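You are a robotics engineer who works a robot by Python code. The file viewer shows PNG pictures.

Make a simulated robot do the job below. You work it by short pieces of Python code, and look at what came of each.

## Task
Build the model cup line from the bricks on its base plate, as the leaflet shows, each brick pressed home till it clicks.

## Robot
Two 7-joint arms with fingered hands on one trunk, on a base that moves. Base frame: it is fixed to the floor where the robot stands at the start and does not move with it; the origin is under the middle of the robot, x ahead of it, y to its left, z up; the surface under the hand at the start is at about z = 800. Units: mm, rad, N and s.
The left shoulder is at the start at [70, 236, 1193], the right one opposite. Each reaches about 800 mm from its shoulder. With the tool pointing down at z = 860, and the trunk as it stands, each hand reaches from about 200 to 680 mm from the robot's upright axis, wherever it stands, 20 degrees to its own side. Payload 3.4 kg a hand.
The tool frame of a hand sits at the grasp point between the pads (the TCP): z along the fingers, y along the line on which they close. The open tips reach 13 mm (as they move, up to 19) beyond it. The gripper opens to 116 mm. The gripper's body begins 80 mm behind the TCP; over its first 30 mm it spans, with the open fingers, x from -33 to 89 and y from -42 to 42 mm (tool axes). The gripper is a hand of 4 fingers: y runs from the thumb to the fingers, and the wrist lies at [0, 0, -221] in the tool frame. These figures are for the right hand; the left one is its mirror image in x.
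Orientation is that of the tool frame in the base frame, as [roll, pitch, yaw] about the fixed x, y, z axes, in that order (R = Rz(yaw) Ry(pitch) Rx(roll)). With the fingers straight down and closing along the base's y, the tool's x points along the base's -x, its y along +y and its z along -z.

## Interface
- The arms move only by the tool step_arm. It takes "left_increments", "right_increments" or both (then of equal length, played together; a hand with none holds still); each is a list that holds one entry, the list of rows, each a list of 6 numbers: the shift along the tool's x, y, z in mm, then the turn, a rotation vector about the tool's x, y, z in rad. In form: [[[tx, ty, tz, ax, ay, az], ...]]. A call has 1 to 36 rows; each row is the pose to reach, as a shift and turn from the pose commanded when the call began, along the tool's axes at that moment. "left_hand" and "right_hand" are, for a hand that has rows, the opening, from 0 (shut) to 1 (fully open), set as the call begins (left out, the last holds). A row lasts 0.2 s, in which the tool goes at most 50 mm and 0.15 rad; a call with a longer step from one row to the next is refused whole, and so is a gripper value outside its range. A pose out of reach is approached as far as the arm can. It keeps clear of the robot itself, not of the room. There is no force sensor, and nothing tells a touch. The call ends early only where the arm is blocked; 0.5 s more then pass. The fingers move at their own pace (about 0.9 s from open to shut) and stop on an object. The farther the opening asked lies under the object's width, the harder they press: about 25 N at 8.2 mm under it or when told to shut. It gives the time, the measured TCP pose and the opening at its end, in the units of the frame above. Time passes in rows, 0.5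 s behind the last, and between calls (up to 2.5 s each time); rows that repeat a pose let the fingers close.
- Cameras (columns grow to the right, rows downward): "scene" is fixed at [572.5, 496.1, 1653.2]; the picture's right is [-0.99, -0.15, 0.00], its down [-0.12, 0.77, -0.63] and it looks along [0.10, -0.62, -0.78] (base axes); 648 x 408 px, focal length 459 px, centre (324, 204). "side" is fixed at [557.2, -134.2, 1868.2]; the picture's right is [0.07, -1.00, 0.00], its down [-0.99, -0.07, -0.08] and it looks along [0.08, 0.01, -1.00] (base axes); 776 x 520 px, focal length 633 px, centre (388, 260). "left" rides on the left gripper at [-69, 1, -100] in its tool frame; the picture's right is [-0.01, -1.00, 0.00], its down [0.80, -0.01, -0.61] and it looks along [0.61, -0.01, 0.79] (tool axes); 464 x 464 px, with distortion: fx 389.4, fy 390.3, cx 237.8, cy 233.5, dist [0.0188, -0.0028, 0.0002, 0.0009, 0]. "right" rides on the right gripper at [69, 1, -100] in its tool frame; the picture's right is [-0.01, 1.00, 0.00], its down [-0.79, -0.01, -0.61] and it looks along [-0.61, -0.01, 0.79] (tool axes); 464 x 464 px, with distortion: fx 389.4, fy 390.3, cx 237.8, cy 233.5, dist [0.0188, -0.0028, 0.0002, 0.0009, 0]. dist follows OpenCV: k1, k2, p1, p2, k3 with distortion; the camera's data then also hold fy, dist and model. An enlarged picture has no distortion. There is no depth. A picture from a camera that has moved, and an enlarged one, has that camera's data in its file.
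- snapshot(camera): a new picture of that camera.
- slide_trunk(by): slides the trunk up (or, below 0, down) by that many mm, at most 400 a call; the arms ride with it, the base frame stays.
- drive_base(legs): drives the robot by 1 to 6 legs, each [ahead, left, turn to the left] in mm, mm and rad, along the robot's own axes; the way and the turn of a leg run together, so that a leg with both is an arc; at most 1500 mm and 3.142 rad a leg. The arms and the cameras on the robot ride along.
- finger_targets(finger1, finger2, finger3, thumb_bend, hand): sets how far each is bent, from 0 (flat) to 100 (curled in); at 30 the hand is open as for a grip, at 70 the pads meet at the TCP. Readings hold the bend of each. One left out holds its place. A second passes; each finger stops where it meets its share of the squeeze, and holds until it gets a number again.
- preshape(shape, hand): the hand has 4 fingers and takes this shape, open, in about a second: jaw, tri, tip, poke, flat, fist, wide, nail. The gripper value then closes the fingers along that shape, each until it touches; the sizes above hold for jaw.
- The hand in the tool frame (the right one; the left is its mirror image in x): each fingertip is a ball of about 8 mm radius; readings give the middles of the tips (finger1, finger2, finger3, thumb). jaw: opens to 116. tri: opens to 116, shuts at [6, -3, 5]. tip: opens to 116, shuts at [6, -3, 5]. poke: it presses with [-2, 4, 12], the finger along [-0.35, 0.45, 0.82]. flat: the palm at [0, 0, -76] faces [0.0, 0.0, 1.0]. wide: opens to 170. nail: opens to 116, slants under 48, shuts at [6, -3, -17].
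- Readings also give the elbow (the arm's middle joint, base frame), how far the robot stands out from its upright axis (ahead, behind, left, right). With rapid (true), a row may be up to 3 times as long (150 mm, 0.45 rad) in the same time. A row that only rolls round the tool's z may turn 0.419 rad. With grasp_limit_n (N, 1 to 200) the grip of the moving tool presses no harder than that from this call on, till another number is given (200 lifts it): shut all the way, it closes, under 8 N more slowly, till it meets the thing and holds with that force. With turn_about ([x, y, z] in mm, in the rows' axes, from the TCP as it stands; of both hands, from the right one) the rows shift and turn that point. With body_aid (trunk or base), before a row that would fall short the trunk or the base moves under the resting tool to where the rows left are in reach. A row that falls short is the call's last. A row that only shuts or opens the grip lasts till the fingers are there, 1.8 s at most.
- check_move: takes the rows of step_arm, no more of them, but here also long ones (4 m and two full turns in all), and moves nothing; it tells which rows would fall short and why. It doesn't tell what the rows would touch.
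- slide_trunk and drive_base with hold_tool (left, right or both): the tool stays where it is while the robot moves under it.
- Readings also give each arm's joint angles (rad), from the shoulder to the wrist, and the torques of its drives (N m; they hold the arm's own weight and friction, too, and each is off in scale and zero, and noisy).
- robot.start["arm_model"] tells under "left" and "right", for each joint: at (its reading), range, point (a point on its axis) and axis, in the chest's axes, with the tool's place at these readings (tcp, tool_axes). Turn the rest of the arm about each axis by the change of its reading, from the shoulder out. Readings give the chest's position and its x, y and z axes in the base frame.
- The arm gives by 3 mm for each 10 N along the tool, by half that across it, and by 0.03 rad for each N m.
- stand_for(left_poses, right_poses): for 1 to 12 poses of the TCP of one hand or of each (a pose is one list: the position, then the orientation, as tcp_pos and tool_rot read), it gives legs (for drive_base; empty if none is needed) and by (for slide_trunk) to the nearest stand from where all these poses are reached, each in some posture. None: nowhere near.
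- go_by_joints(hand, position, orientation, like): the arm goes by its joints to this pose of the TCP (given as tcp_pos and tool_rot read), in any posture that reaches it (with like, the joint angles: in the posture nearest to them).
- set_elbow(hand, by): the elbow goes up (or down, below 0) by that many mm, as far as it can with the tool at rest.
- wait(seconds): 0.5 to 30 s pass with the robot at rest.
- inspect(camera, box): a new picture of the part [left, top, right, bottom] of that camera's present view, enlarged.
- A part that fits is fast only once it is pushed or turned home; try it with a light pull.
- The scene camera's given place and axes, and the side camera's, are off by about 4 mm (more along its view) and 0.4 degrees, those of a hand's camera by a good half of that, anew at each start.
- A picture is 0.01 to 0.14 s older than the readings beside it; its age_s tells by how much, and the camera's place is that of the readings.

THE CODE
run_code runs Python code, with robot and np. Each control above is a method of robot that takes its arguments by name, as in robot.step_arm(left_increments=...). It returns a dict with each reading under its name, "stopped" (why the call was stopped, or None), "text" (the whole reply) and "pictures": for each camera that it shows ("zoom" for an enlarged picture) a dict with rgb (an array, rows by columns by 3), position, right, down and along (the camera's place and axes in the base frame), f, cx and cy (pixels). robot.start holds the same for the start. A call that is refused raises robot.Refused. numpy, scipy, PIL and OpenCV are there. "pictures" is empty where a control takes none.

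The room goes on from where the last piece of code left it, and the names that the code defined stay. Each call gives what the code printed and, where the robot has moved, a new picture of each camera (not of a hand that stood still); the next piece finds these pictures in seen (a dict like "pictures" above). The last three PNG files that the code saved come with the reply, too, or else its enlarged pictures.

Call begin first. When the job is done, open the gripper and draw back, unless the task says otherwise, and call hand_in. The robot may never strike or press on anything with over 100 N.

Request:
begin()

```text
The code runs in /workdir/runs/start0.
time: 0.0
left_tcp_pos: [464.5, 139.6, 1024.5]
left_tool_rot: [-3.141, -0.001, 3.139]
left_gripper_width: 115.9
left_shape: jaw
left_bend: [30.0, 30.0, 30.0, 30.0]
left_fingertips: [[-18.9, 66.3, 4.8], [19.0, 66.0, 5.0], [19.2, -66.3, 4.9], [-18.8, -66.3, 4.5]]
left_joint angles: [1.389, 0.661, -1.19, 1.787, -1.66, 1.861, -0.487]
left_joint torques: [11.62, 0.47, 6.31, 0.83, 0.05, -0.02, -0.06]
left_elbow: [302.2, 381.5, 1156.9]
right_tcp_pos: [438.2, -230.3, 1045.6]
right_tool_rot: [3.141, -0.002, -3.141]
right_gripper_width: 115.9
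right_shape: jaw
right_bend: [30.0, 30.0, 30.0, 30.0]
right_fingertips: [[19.1, 65.4, 5.2], [-20.0, 66.1, 4.8], [-19.2, -66.2, 4.6], [19.2, -66.5, 4.9]]
right_joint angles: [1.196, 0.901, -0.883, 1.95, -1.656, 2.011, 2.519]
right_joint torques: [9.39, 2.41, 5.71, 1.34, 0.05, -0.04, 0.11]
right_elbow: [250.4, -437.8, 1141.4]
trunk travel left (down, up): [-700.0, 240.0]
robot x, y, heading: [0.3, 1.0, -0.001]
stands out: [561.0, 263.0, 454.0, 513.0]
chest position: [3.2, 0.0, 1194.5]
chest axes: [[1.0, 0.0, -0.0029], [0.0, 1.0, 0.0003], [0.0029, -0.0003, 1.0]]
at 0 s; pictures: scene, right, left, side
```

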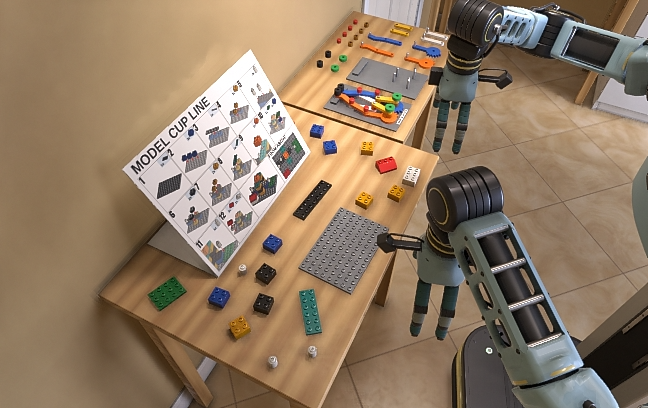

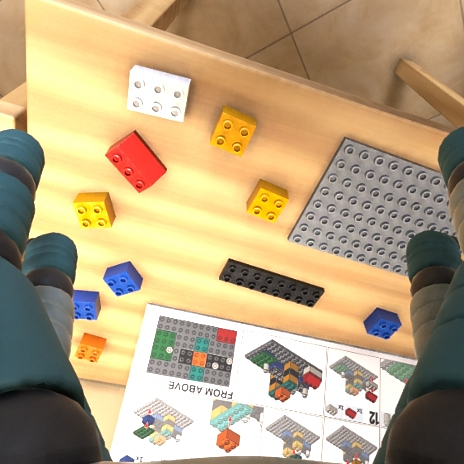

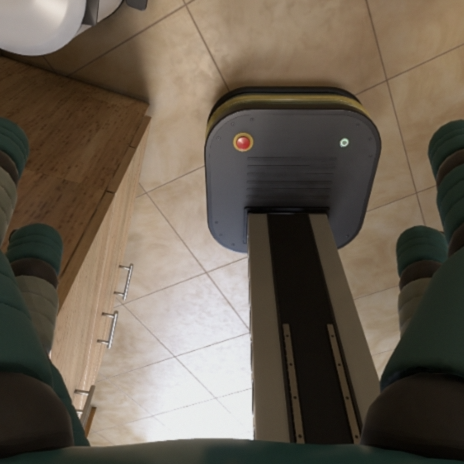

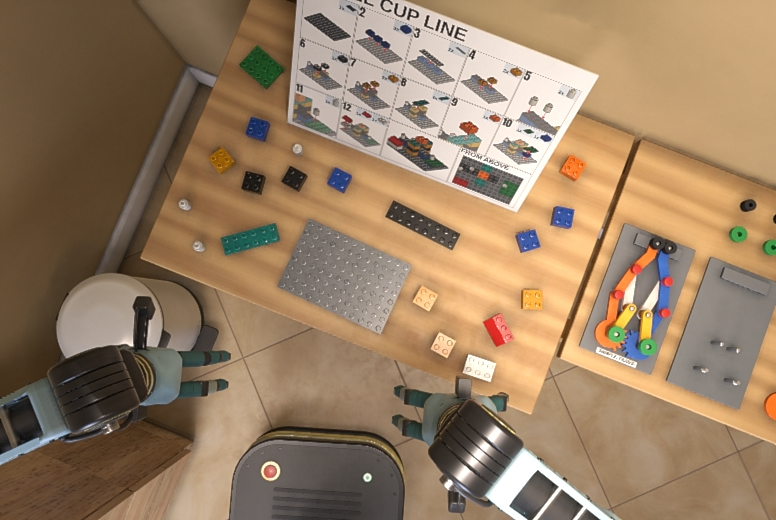

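```python
import numpy as np, json
from PIL import Image
print(robot.start.keys())
print({k:(v if k!='rgb' else v.shape) for k,v in robot.start['pictures']['side'].items()})
print({k:(v if k!='rgb' else v.shape) for k,v in robot.start['pictures']['scene'].items()})
print({k:(v if k!='rgb' else v.shape) for k,v in robot.start['pictures']['right'].items()})
print(robot.start['arm_model'])
r=robot.inspect(camera='scene',box=[115,40,320,285])
print(r['text'])
r=robot.inspect(camera='side',box=[280,0,610,220])
print(r['text'], r['pictures']['zoom']['rgb'].shape)
```

```text
dict_keys(['stopped', 'text', 'time', 'left_tcp_pos', 'left_tool_rot', 'left_gripper_width', 'left_shape', 'left_bend', 'left_fingertips', 'left_joint angles', 'left_joint torques', 'left_elbow', 'right_tcp_pos', 'right_tool_rot', 'right_gripper_width', 'right_shape', 'right_bend', 'right_fingertips', 'right_joint angles', 'right_joint torques', 'right_elbow', 'trunk travel left (down, up)', 'robot x, y, heading', 'stands out', 'chest position', 'chest axes', 'pictures', 'arm_model'])
{'position': array([ 557.2, -134.2, 1868.2]), 'right': array([ 0.0694, -0.9976,  0.    ]), 'down': array([-0.9945, -0.0691, -0.0782]), 'along': array([ 0.078 ,  0.0054, -0.9969]), 'f': 633.1, 'cx': 388.0, 'cy': 260.0, 'age_s': 0.043, 'rgb': (520, 776, 3)}
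{'position': array([ 572.5,  496.1, 1653.2]), 'right': array([-0.9883, -0.1525,  0.    ]), 'down': array([-0.1188,  0.7704, -0.6264]), 'along': array([ 0.0955, -0.6191, -0.7795]), 'f': 458.7, 'cx': 324.0, 'cy': 204.0, 'age_s': 0.092, 'rgb': (408, 648, 3)}
{'position': array([ 368.6, -231. , 1146. ]), 'right': array([7.8e-03, 1.0e+00, 3.0e-04]), 'down': array([ 0.7962, -0.0064,  0.6051]), 'along': array([ 0.605 , -0.0045, -0.7961]), 'f': 389.4, 'cx': 237.8, 'cy': 233.5, 'fy': 390.3, 'dist': array([ 0.0188, -0.0028,  0.0002,  0.0009,  0.    ]), 'model': 'radial', 'age_s': 0.033, 'rgb': (464, 464, 3)}
{'left': {'at': [1.38981, 0.66165, -1.19031, 1.78687, -1.66016, 1.86104, -0.48642], 'range': [[-1.15192, 2.96706], [-0.40143, 2.56563], [-2.56563, 2.56563], [0.03491, 2.51327], [-2.86234, 2.86234], [-2.00713, 2.00713], [-3.00197, 3.00197]], 'point': [[66.5, 169.6, 0.2], [66.5, 236.5, 0.2], [130.2, 286.9, -11.3], [296.9, 383.5, -30.5], [365.8, 313.9, -4.8], [457.9, 139.1, 54.8], [458.2, 139.1, -0.2]], 'axis': [[0.0, -1.0, 0.0003], [0.1772, 0.0003, 0.9842], [-0.7765, -0.6143, 0.14], [0.0601, -0.2933, -0.9541], [-0.4461, 0.8472, -0.2885], [0.884, 0.4674, 0.0055], [-0.006, -0.0004, 1.0]], 'slides': [False, False, False, False, False, False, False], 'tcp': [459.2, 139.2, -166.6], 'tool_axes': [[-1.0, 0.0002, -0.006], [0.0002, 1.0, 0.0004], [0.006, 0.0004, -1.0]]}, 'right': {'at': [1.19538, 0.90129, -0.88279, 1.94918, -1.65579, 2.01062, 2.51921], 'range': [[-1.15192, 2.96706], [-0.40143, 2.56563], [-2.56563, 2.56563], [0.03491, 2.51327], [-2.86234, 2.86234], [-2.00713, 2.00713], [-3.00197, 3.00197]], 'point': [[66.5, -168.8, 0.3], [66.5, -235.7, 0.4], [114.0, -300.0, -18.1], [247.4, -436.4, -50.7], [322.3, -380.8, -11.2], [430.7, -229.0, 77.1], [431.0, -229.1, 22.1]], 'axis': [[0.0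, -1.0, 0.0003], [-0.3639, -0.0003, -0.9314], [0.578, -0.7842, -0.2256], [-0.1827, -0.3938, 0.9009], [0.5254, 0.7353, 0.428], [-0.8125, 0.583, -0.0043], [0.0049, -0.0004, -1.0]], 'slides': [False, False, False, False, False, False, False], 'tcp': [431.8, -229.1, -144.3], 'tool_axes': [[-1.0, 0.0001, -0.0049], [0.0001, 1.0, -0.0004], [0.0049, -0.0004, -1.0]]}}
1.67 times; it has an f, cx and cy of its own
2.35 times; it has an f, cx and cy of its own (520, 776, 3)
at 0 s; pictures: 002_zoom.png, 003_zoom.png
```

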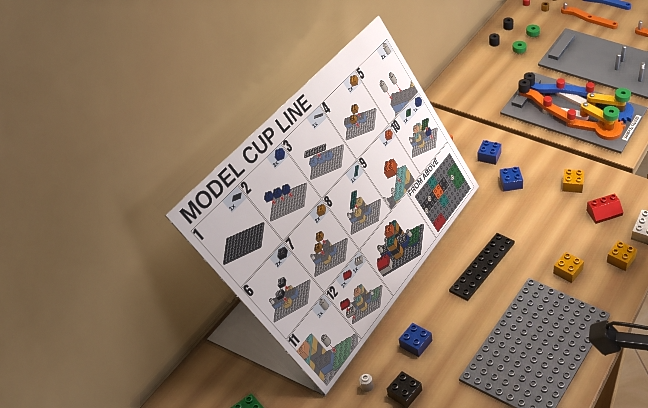

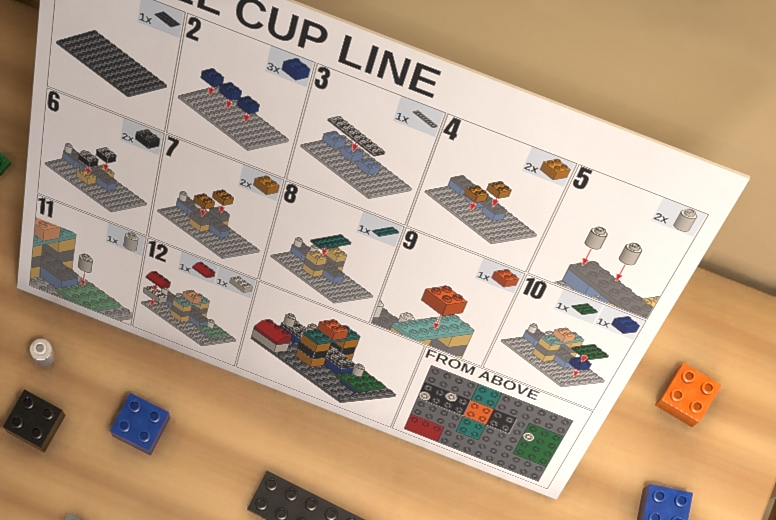

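```python
def zoom(cam,box,name=None):
    r=robot.inspect(camera=cam,box=[float(b) for b in box])
    p=r['pictures']['zoom']
    if name: Image.fromarray(p['rgb']).save(name)
    return p
p=zoom('side',[445,135,535,210],'a.png')
p=zoom('side',[372,115,462,185],'b.png')
p=zoom('side',[345,0,465,85],'c.png')
```

```text
at 0 s; pictures: a.png, b.png, c.png
```

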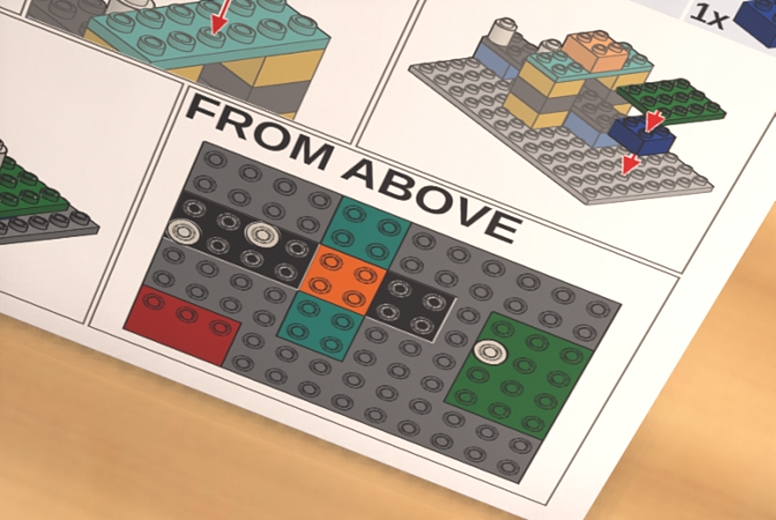

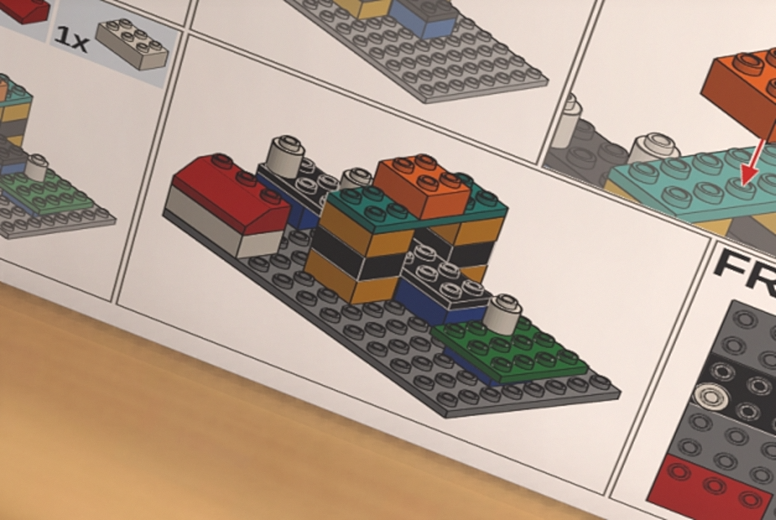

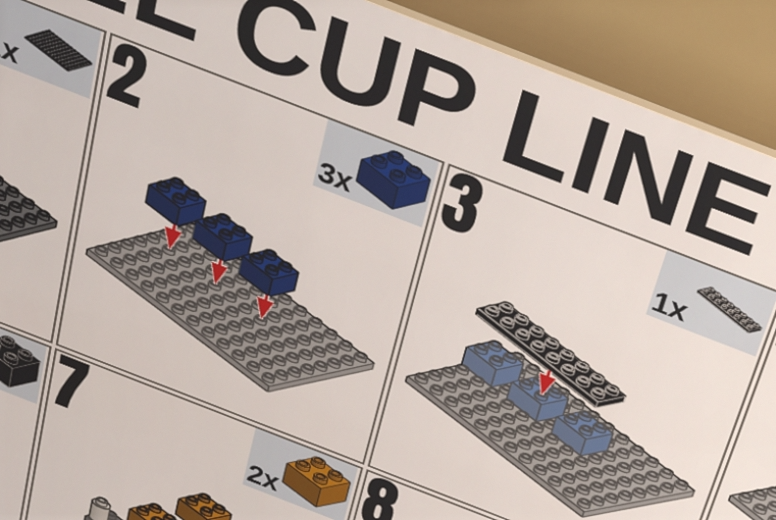

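```python
import cv2
def mosaic(cam,box,s=6):
    W,H={'side':(776,520),'scene':(648,408),'left':(464,464),'right':(464,464)}[cam]
    w,h=W/s,H/s
    x0,y0,x1,y1=box
    out=np.zeros((int((y1-y0)*s),int((x1-x0)*s),3),np.uint8)
    ys=np.arange(y0,y1,h-4); xs=np.arange(x0,x1,w-4)
    infos=[]
    for y in ys:
        for x in xs:
            xx=min(x,W-w); yy=min(y,H-h)
            p=zoom(cam,[xx,yy,xx+w,yy+h]); infos.append(p)
    return infos
inf=mosaic('side',[280,0,610,215])
print(len(inf))
for p in inf[:3]: print({k:(v if k!='rgb' else v.shape) for k,v in p.items()})
```

```text
9
{'position': array([ 557.2, -134.2, 1868.2]), 'right': array([ 0.0694, -0.9976,  0.    ]), 'down': array([-0.9945, -0.0691, -0.0782]), 'along': array([ 0.078 ,  0.0054, -0.9969]), 'f': 3797.3, 'cx': 648.0, 'cy': 1559.4, 'age_s': 0.043, 'rgb': (520, 776, 3)}
{'position': array([ 557.2, -134.2, 1868.2]), 'right': array([ 0.0694, -0.9976,  0.    ]), 'down': array([-0.9945, -0.0691, -0.0782]), 'along': array([ 0.078 ,  0.0054, -0.9969]), 'f': 3796.8, 'cx': -103.7, 'cy': 1559.2, 'age_s': 0.043, 'rgb': (520, 776, 3)}
{'position': array([ 557.2, -134.2, 1868.2]), 'right': array([ 0.0694, -0.9976,  0.    ]), 'down': array([-0.9945, -0.0691, -0.0782]), 'along': array([ 0.078 ,  0.0054, -0.9969]), 'f': 3797.3, 'cx': -855.6, 'cy': 1559.4, 'age_s': 0.043, 'rgb': (520, 776, 3)}
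at 0 s; pictures: 013_zoom.png, 014_zoom.png, 015_zoom.png
```

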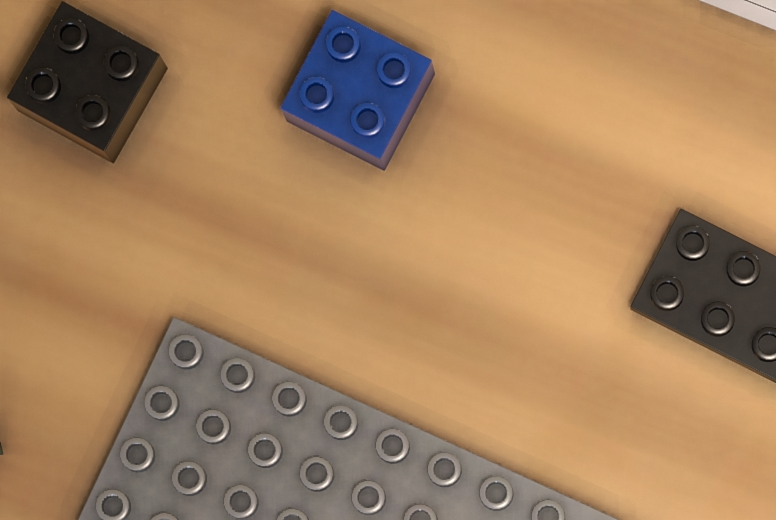

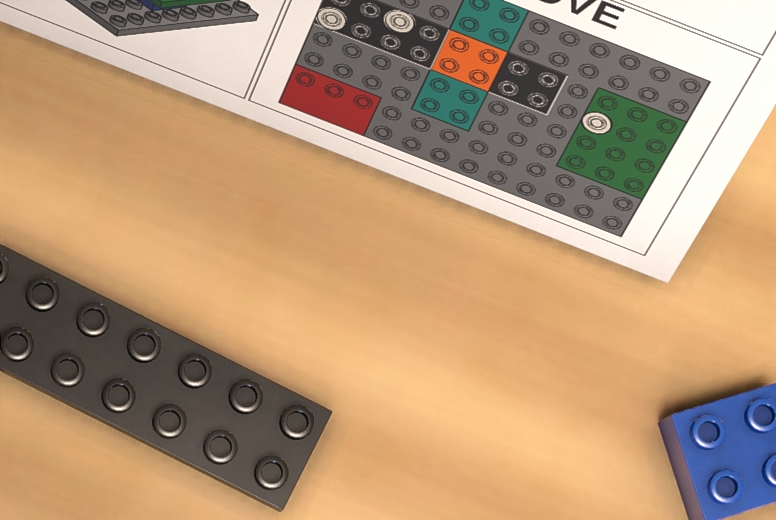

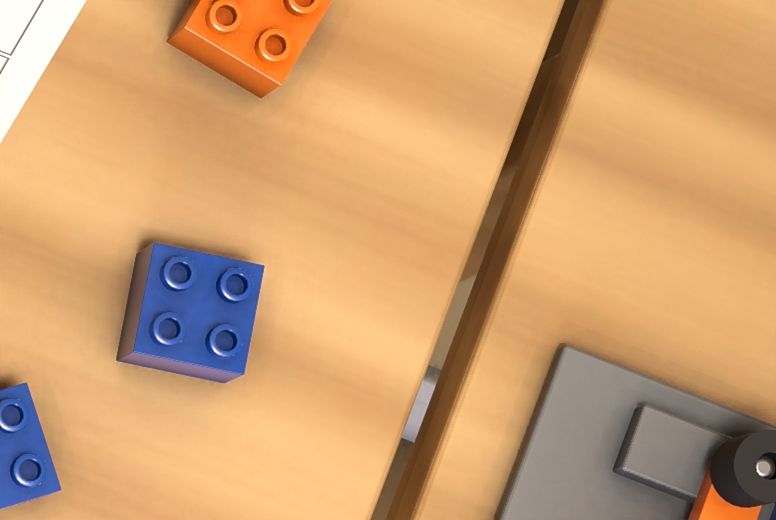

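```python
def stitch(inf,f0,cx0,cy0,W,H,s=6):
    out=np.zeros((H*s,W*s,3),np.uint8)
    for p in inf:
        k=s*f0/p['f']
        M=np.array([[k,0,cx0*s-k*p['cx']],[0,k,cy0*s-k*p['cy']]])
        w=cv2.warpAffine(p['rgb'],M,(W*s,H*s),flags=cv2.INTER_CUBIC)
        m=cv2.warpAffine(np.full(p['rgb'].shape[:2],255,np.uint8),M,(W*s,H*s))
        m=cv2.erode(m,np.ones((5,5),np.uint8))>250
        out[m]=w[m]
    return out
big=stitch(inf,633.1,388,260,776,520)
Image.fromarray(big[0:1350,1650:3700]).save('a.png')
```

```text
at 0 s; pictures: none, as the robot has not moved
```

View /workdir/runs/start0/a.png

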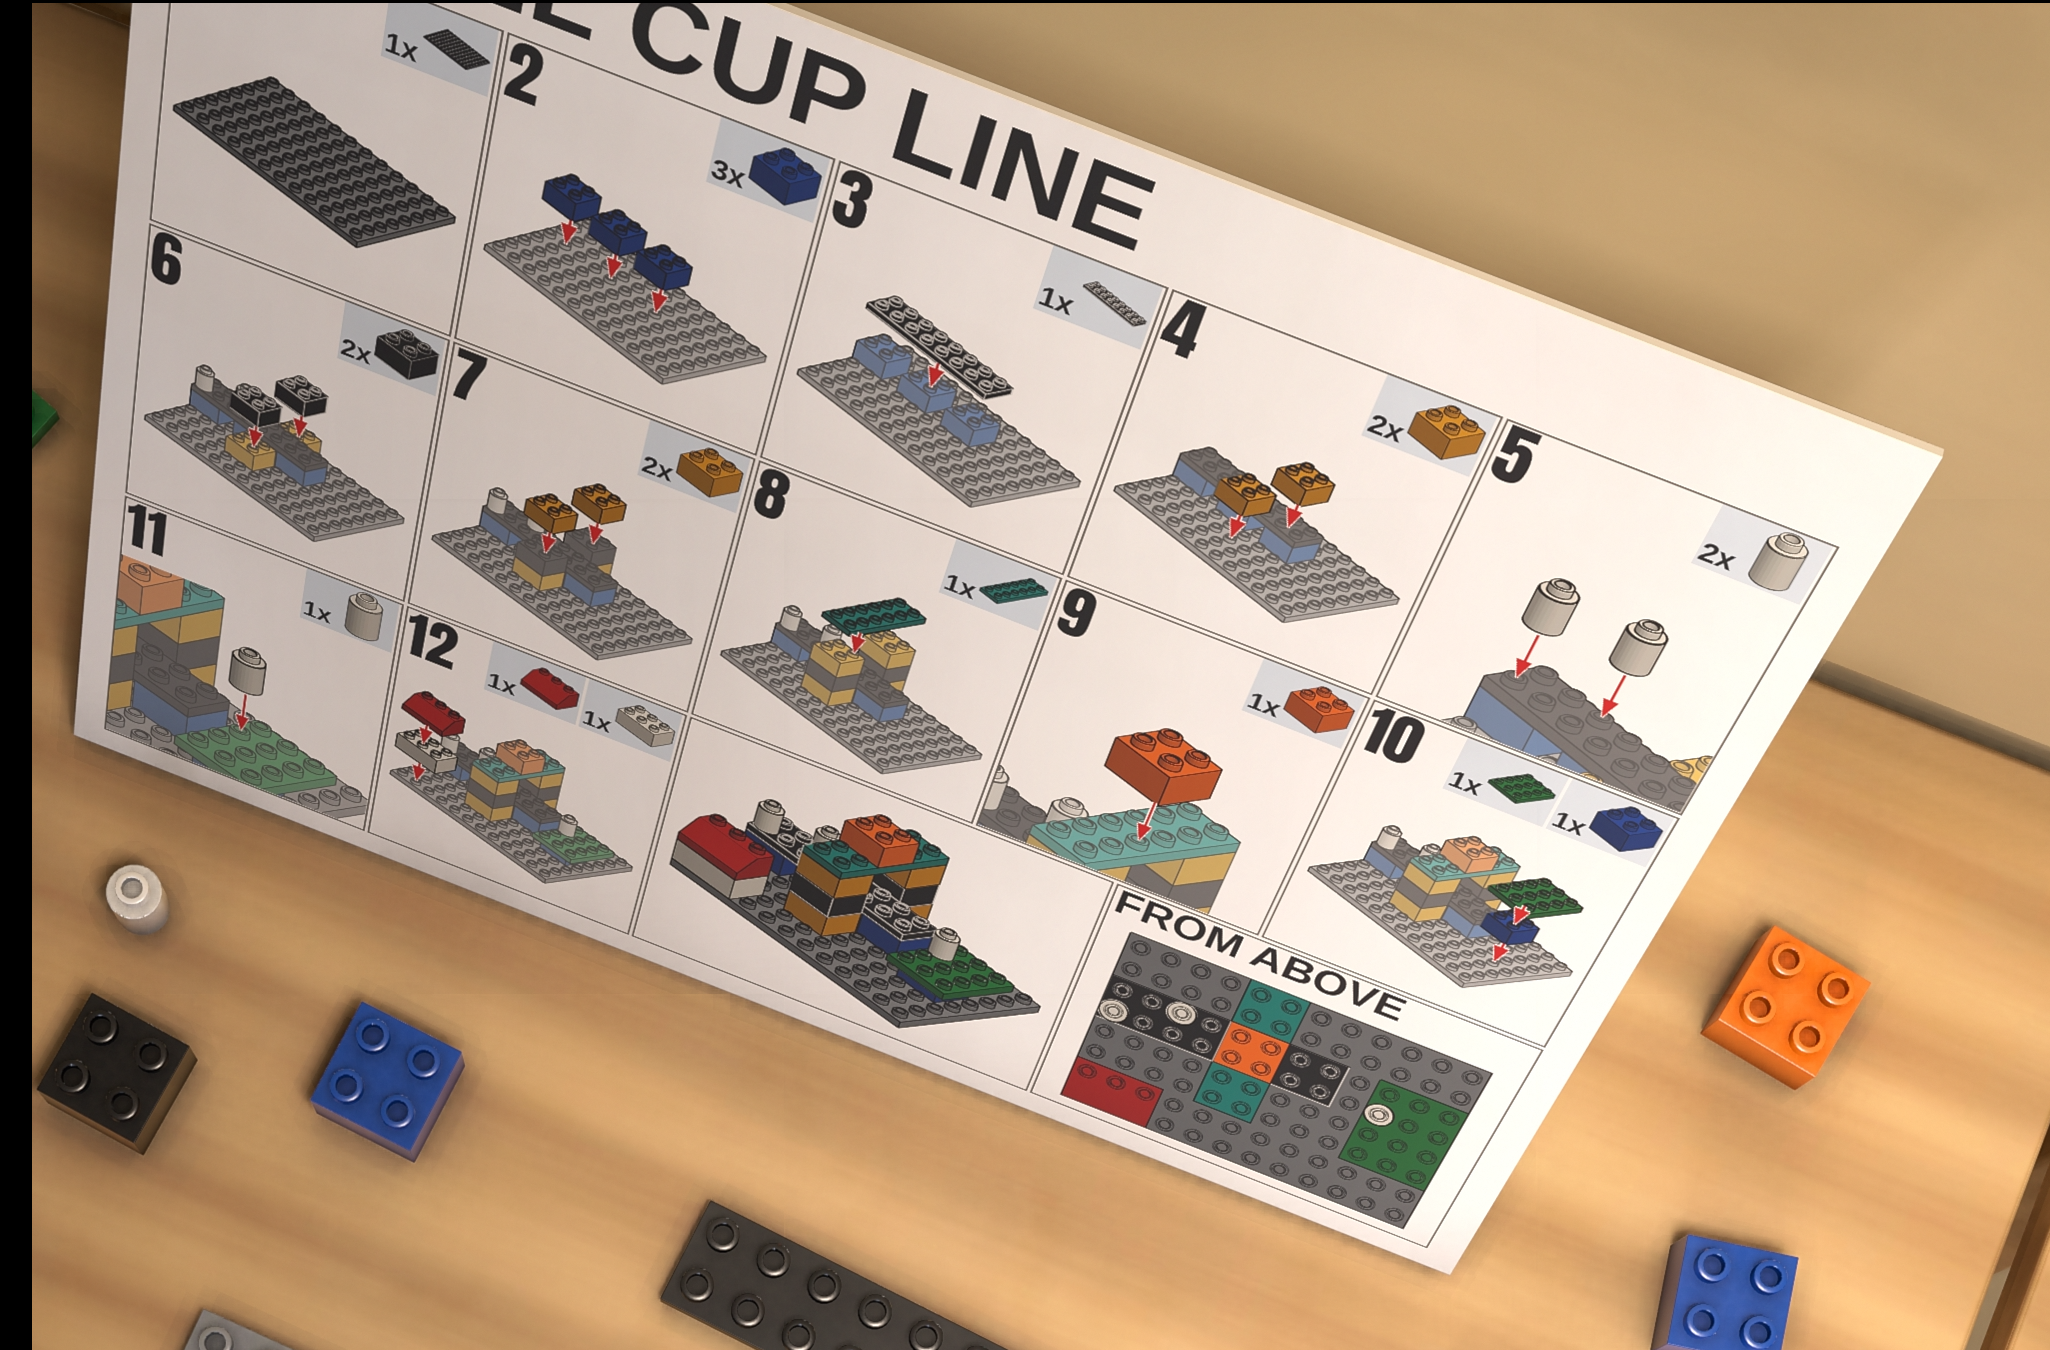

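```python
src=np.float32([[1838,547],[1427,1246],[105,727],[507,33]])+np.float32([1650,0])
cw,ch=700,760
dst=np.float32([[5*cw,0],[5*cw,3*ch],[0,3*ch],[cw,0]])
Hm=cv2.getPerspectiveTransform(src,dst)
rect=cv2.warpPerspective(big,Hm,(5*cw,3*ch),flags=cv2.INTER_CUBIC)
Image.fromarray(rect).save('leaf.png')
def pan(c0,r0,c1,r1,name,s=1):
    im=rect[int(r0*ch):int(r1*ch),int(c0*cw):int(c1*cw)]
    Image.fromarray(cv2.resize(im,None,fx=s,fy=s,interpolation=cv2.INTER_CUBIC)).save(name)
pan(2,2,5,3,'a.png'); pan(4,1,5,2,'b.png',2); pan(1,0,4,1,'c.png')
```

```text
at 0 s; pictures: b.png
```

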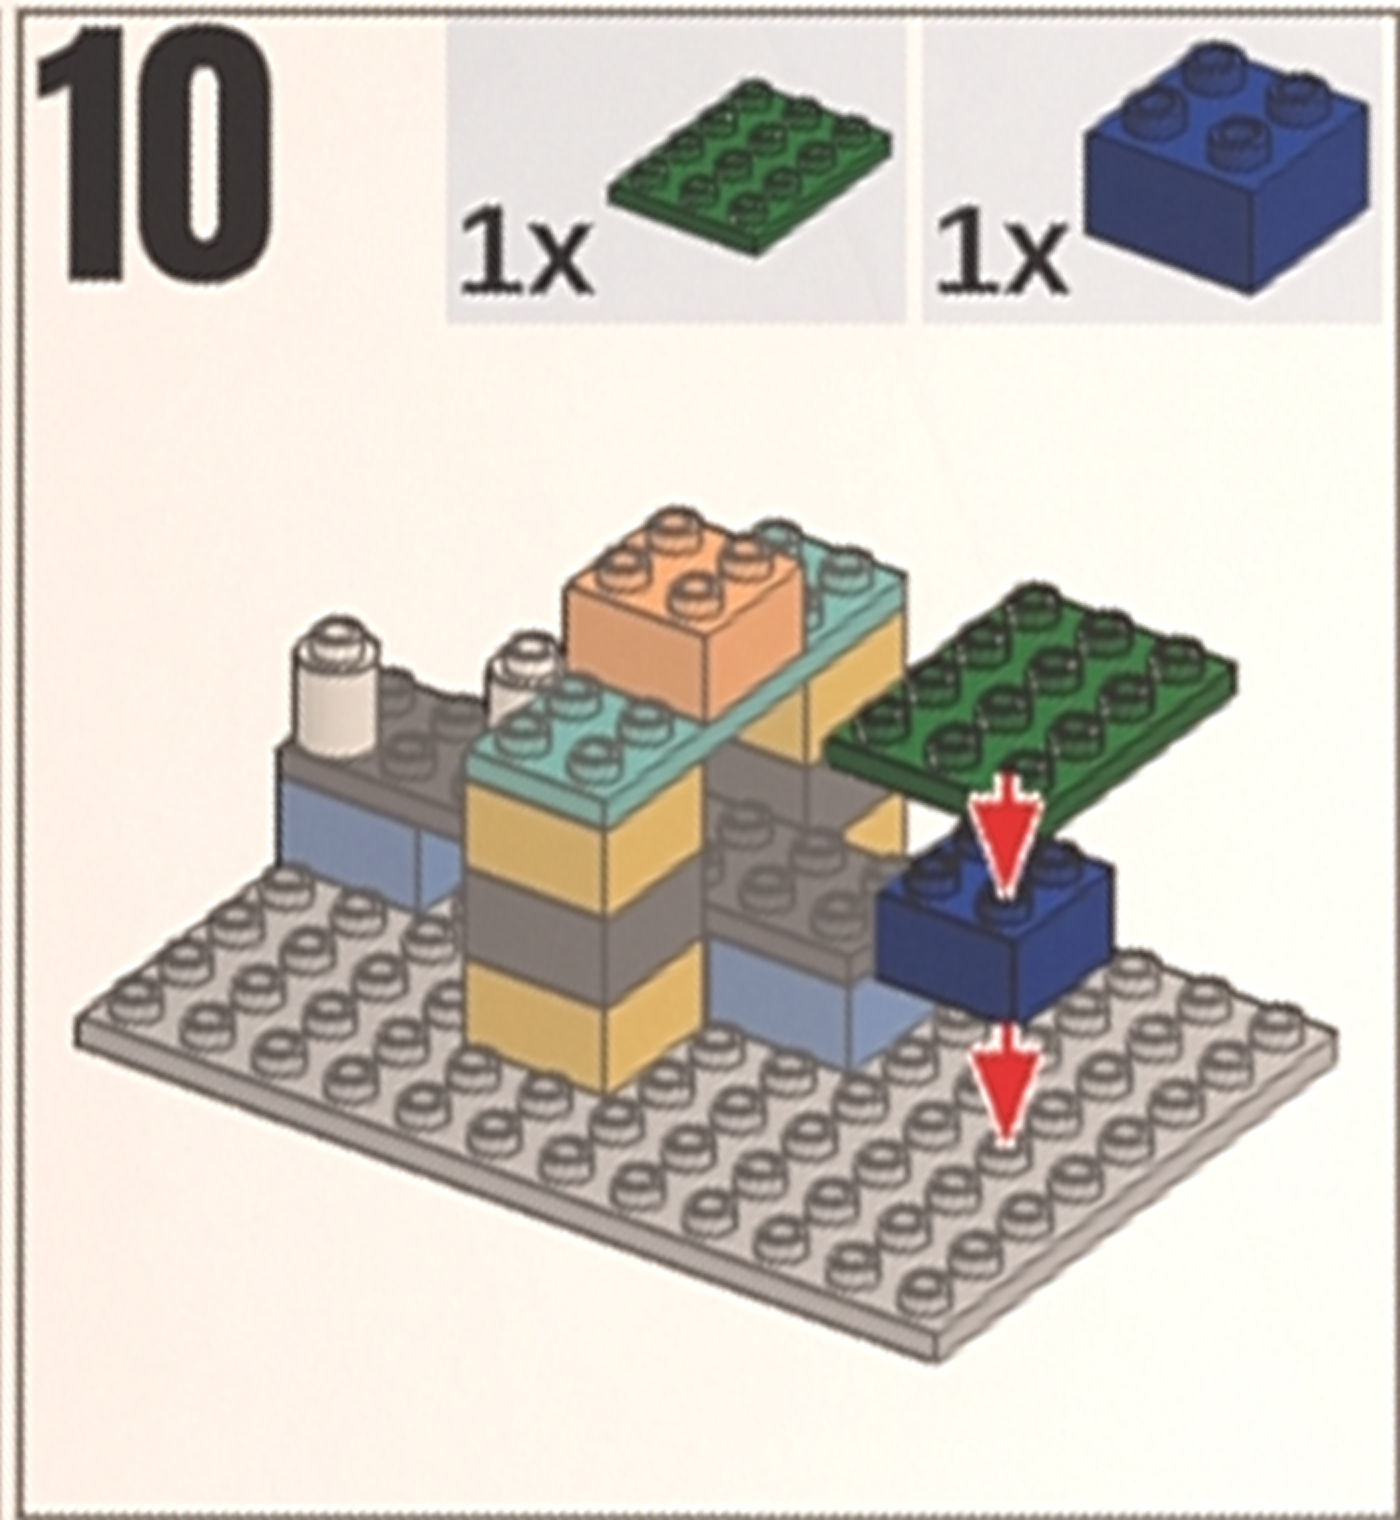

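View /workdir/runs/start0/a.png

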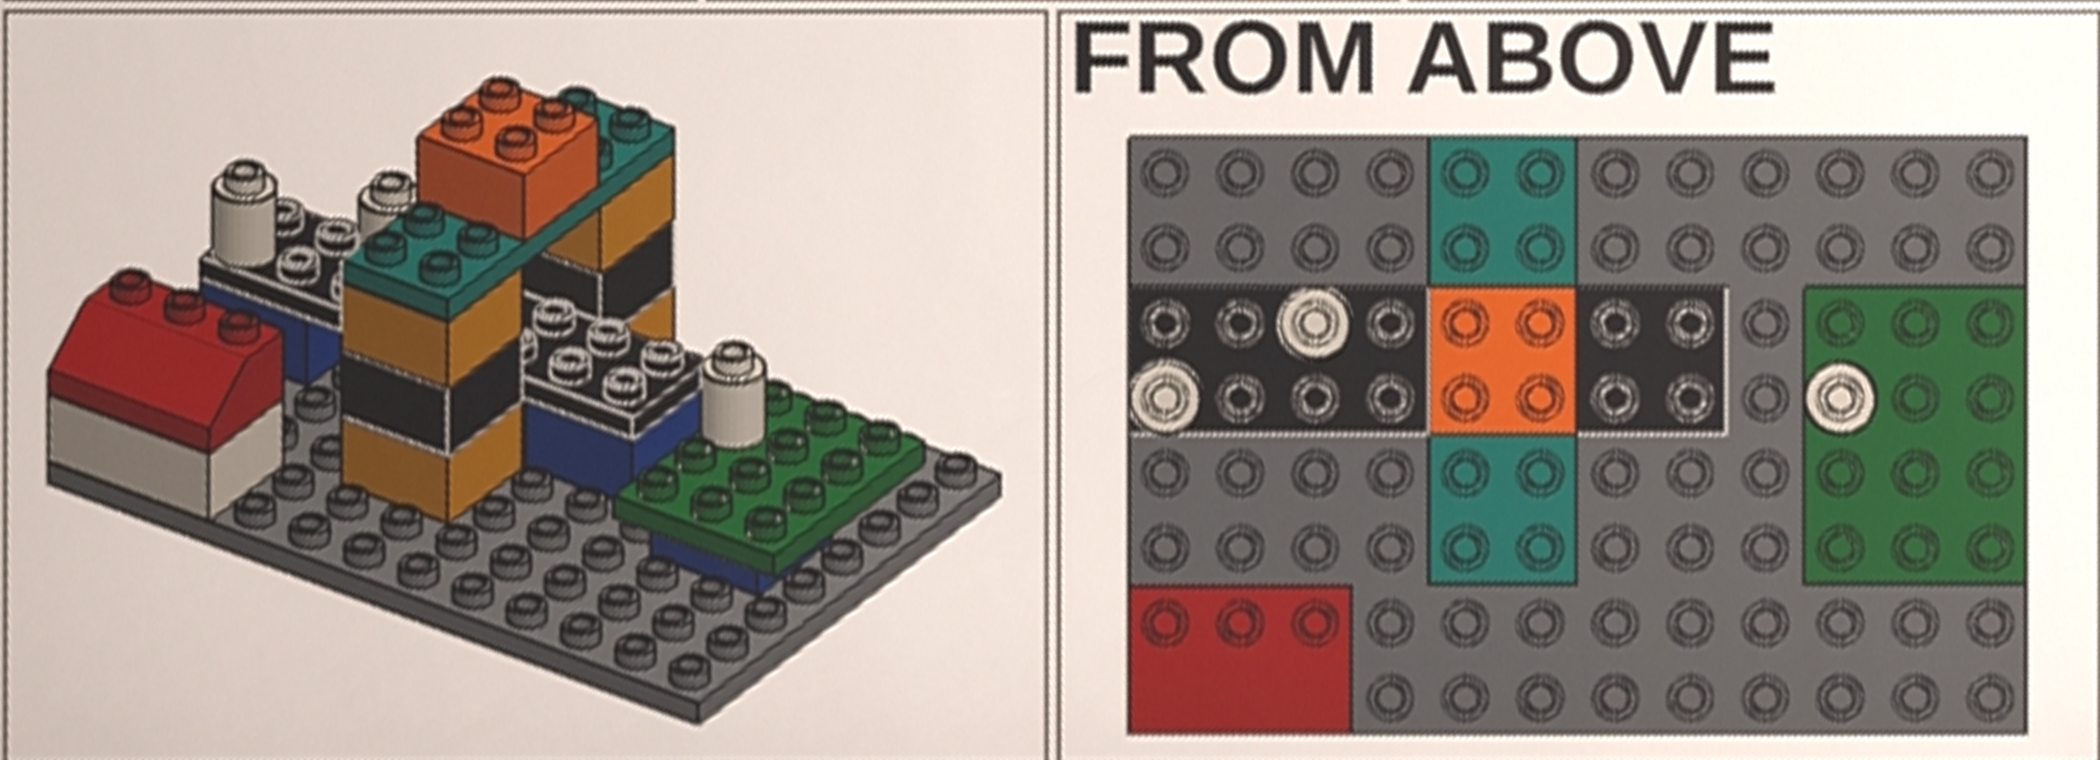

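View /workdir/runs/start0/b.png

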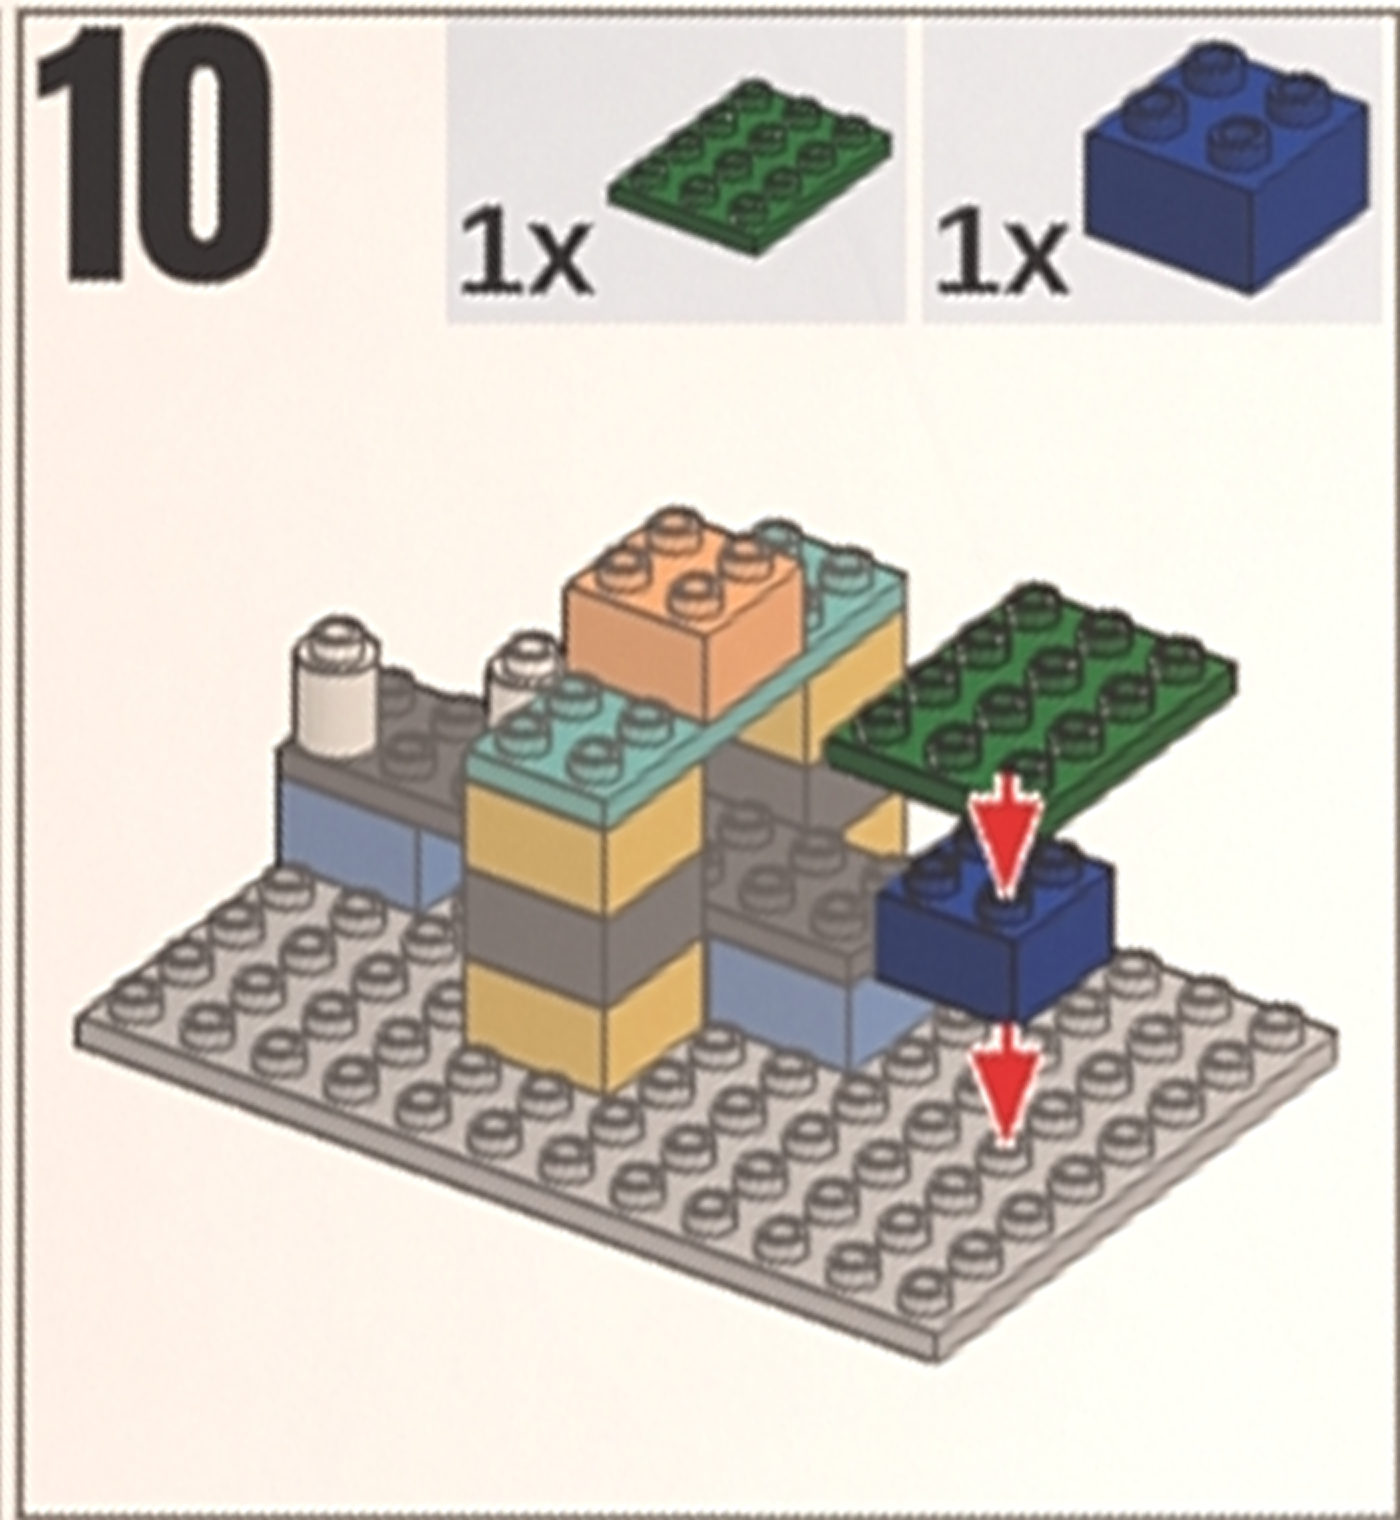

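View /workdir/runs/start0/c.png

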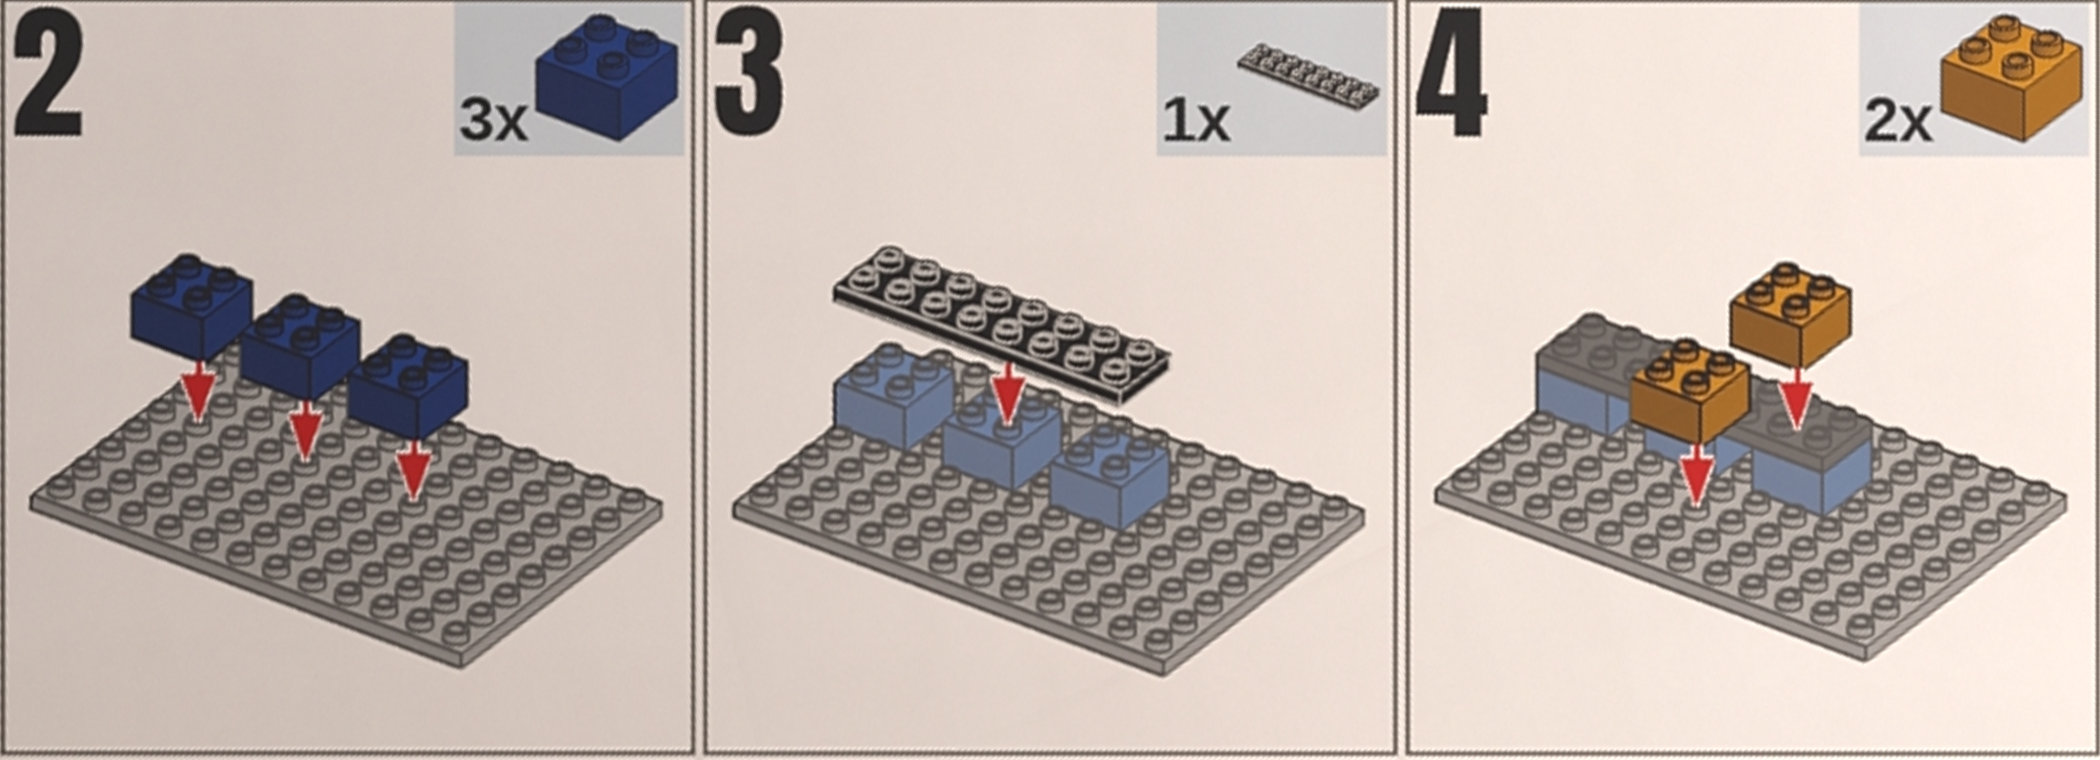

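```python
im=np.vstack([rect[ch:2*ch,0:3*cw],np.hstack([rect[2*ch:3*ch,0:2*cw],rect[0:ch,4*cw:5*cw]])])
Image.fromarray(cv2.resize(im,None,fx=0.75,fy=0.75,interpolation=cv2.INTER_AREA)).save('a.png')
inf2=mosaic('side',[140,30,610,400])
big2=stitch(inf2,633.1,388,260,776,520)
Image.fromarray(cv2.resize(big2[180:2500,840:3700],None,fx=0.55,fy=0.55,interpolation=cv2.INTER_AREA)).save('b.png')
```

```text
at 0 s; pictures: a.png, b.png
```

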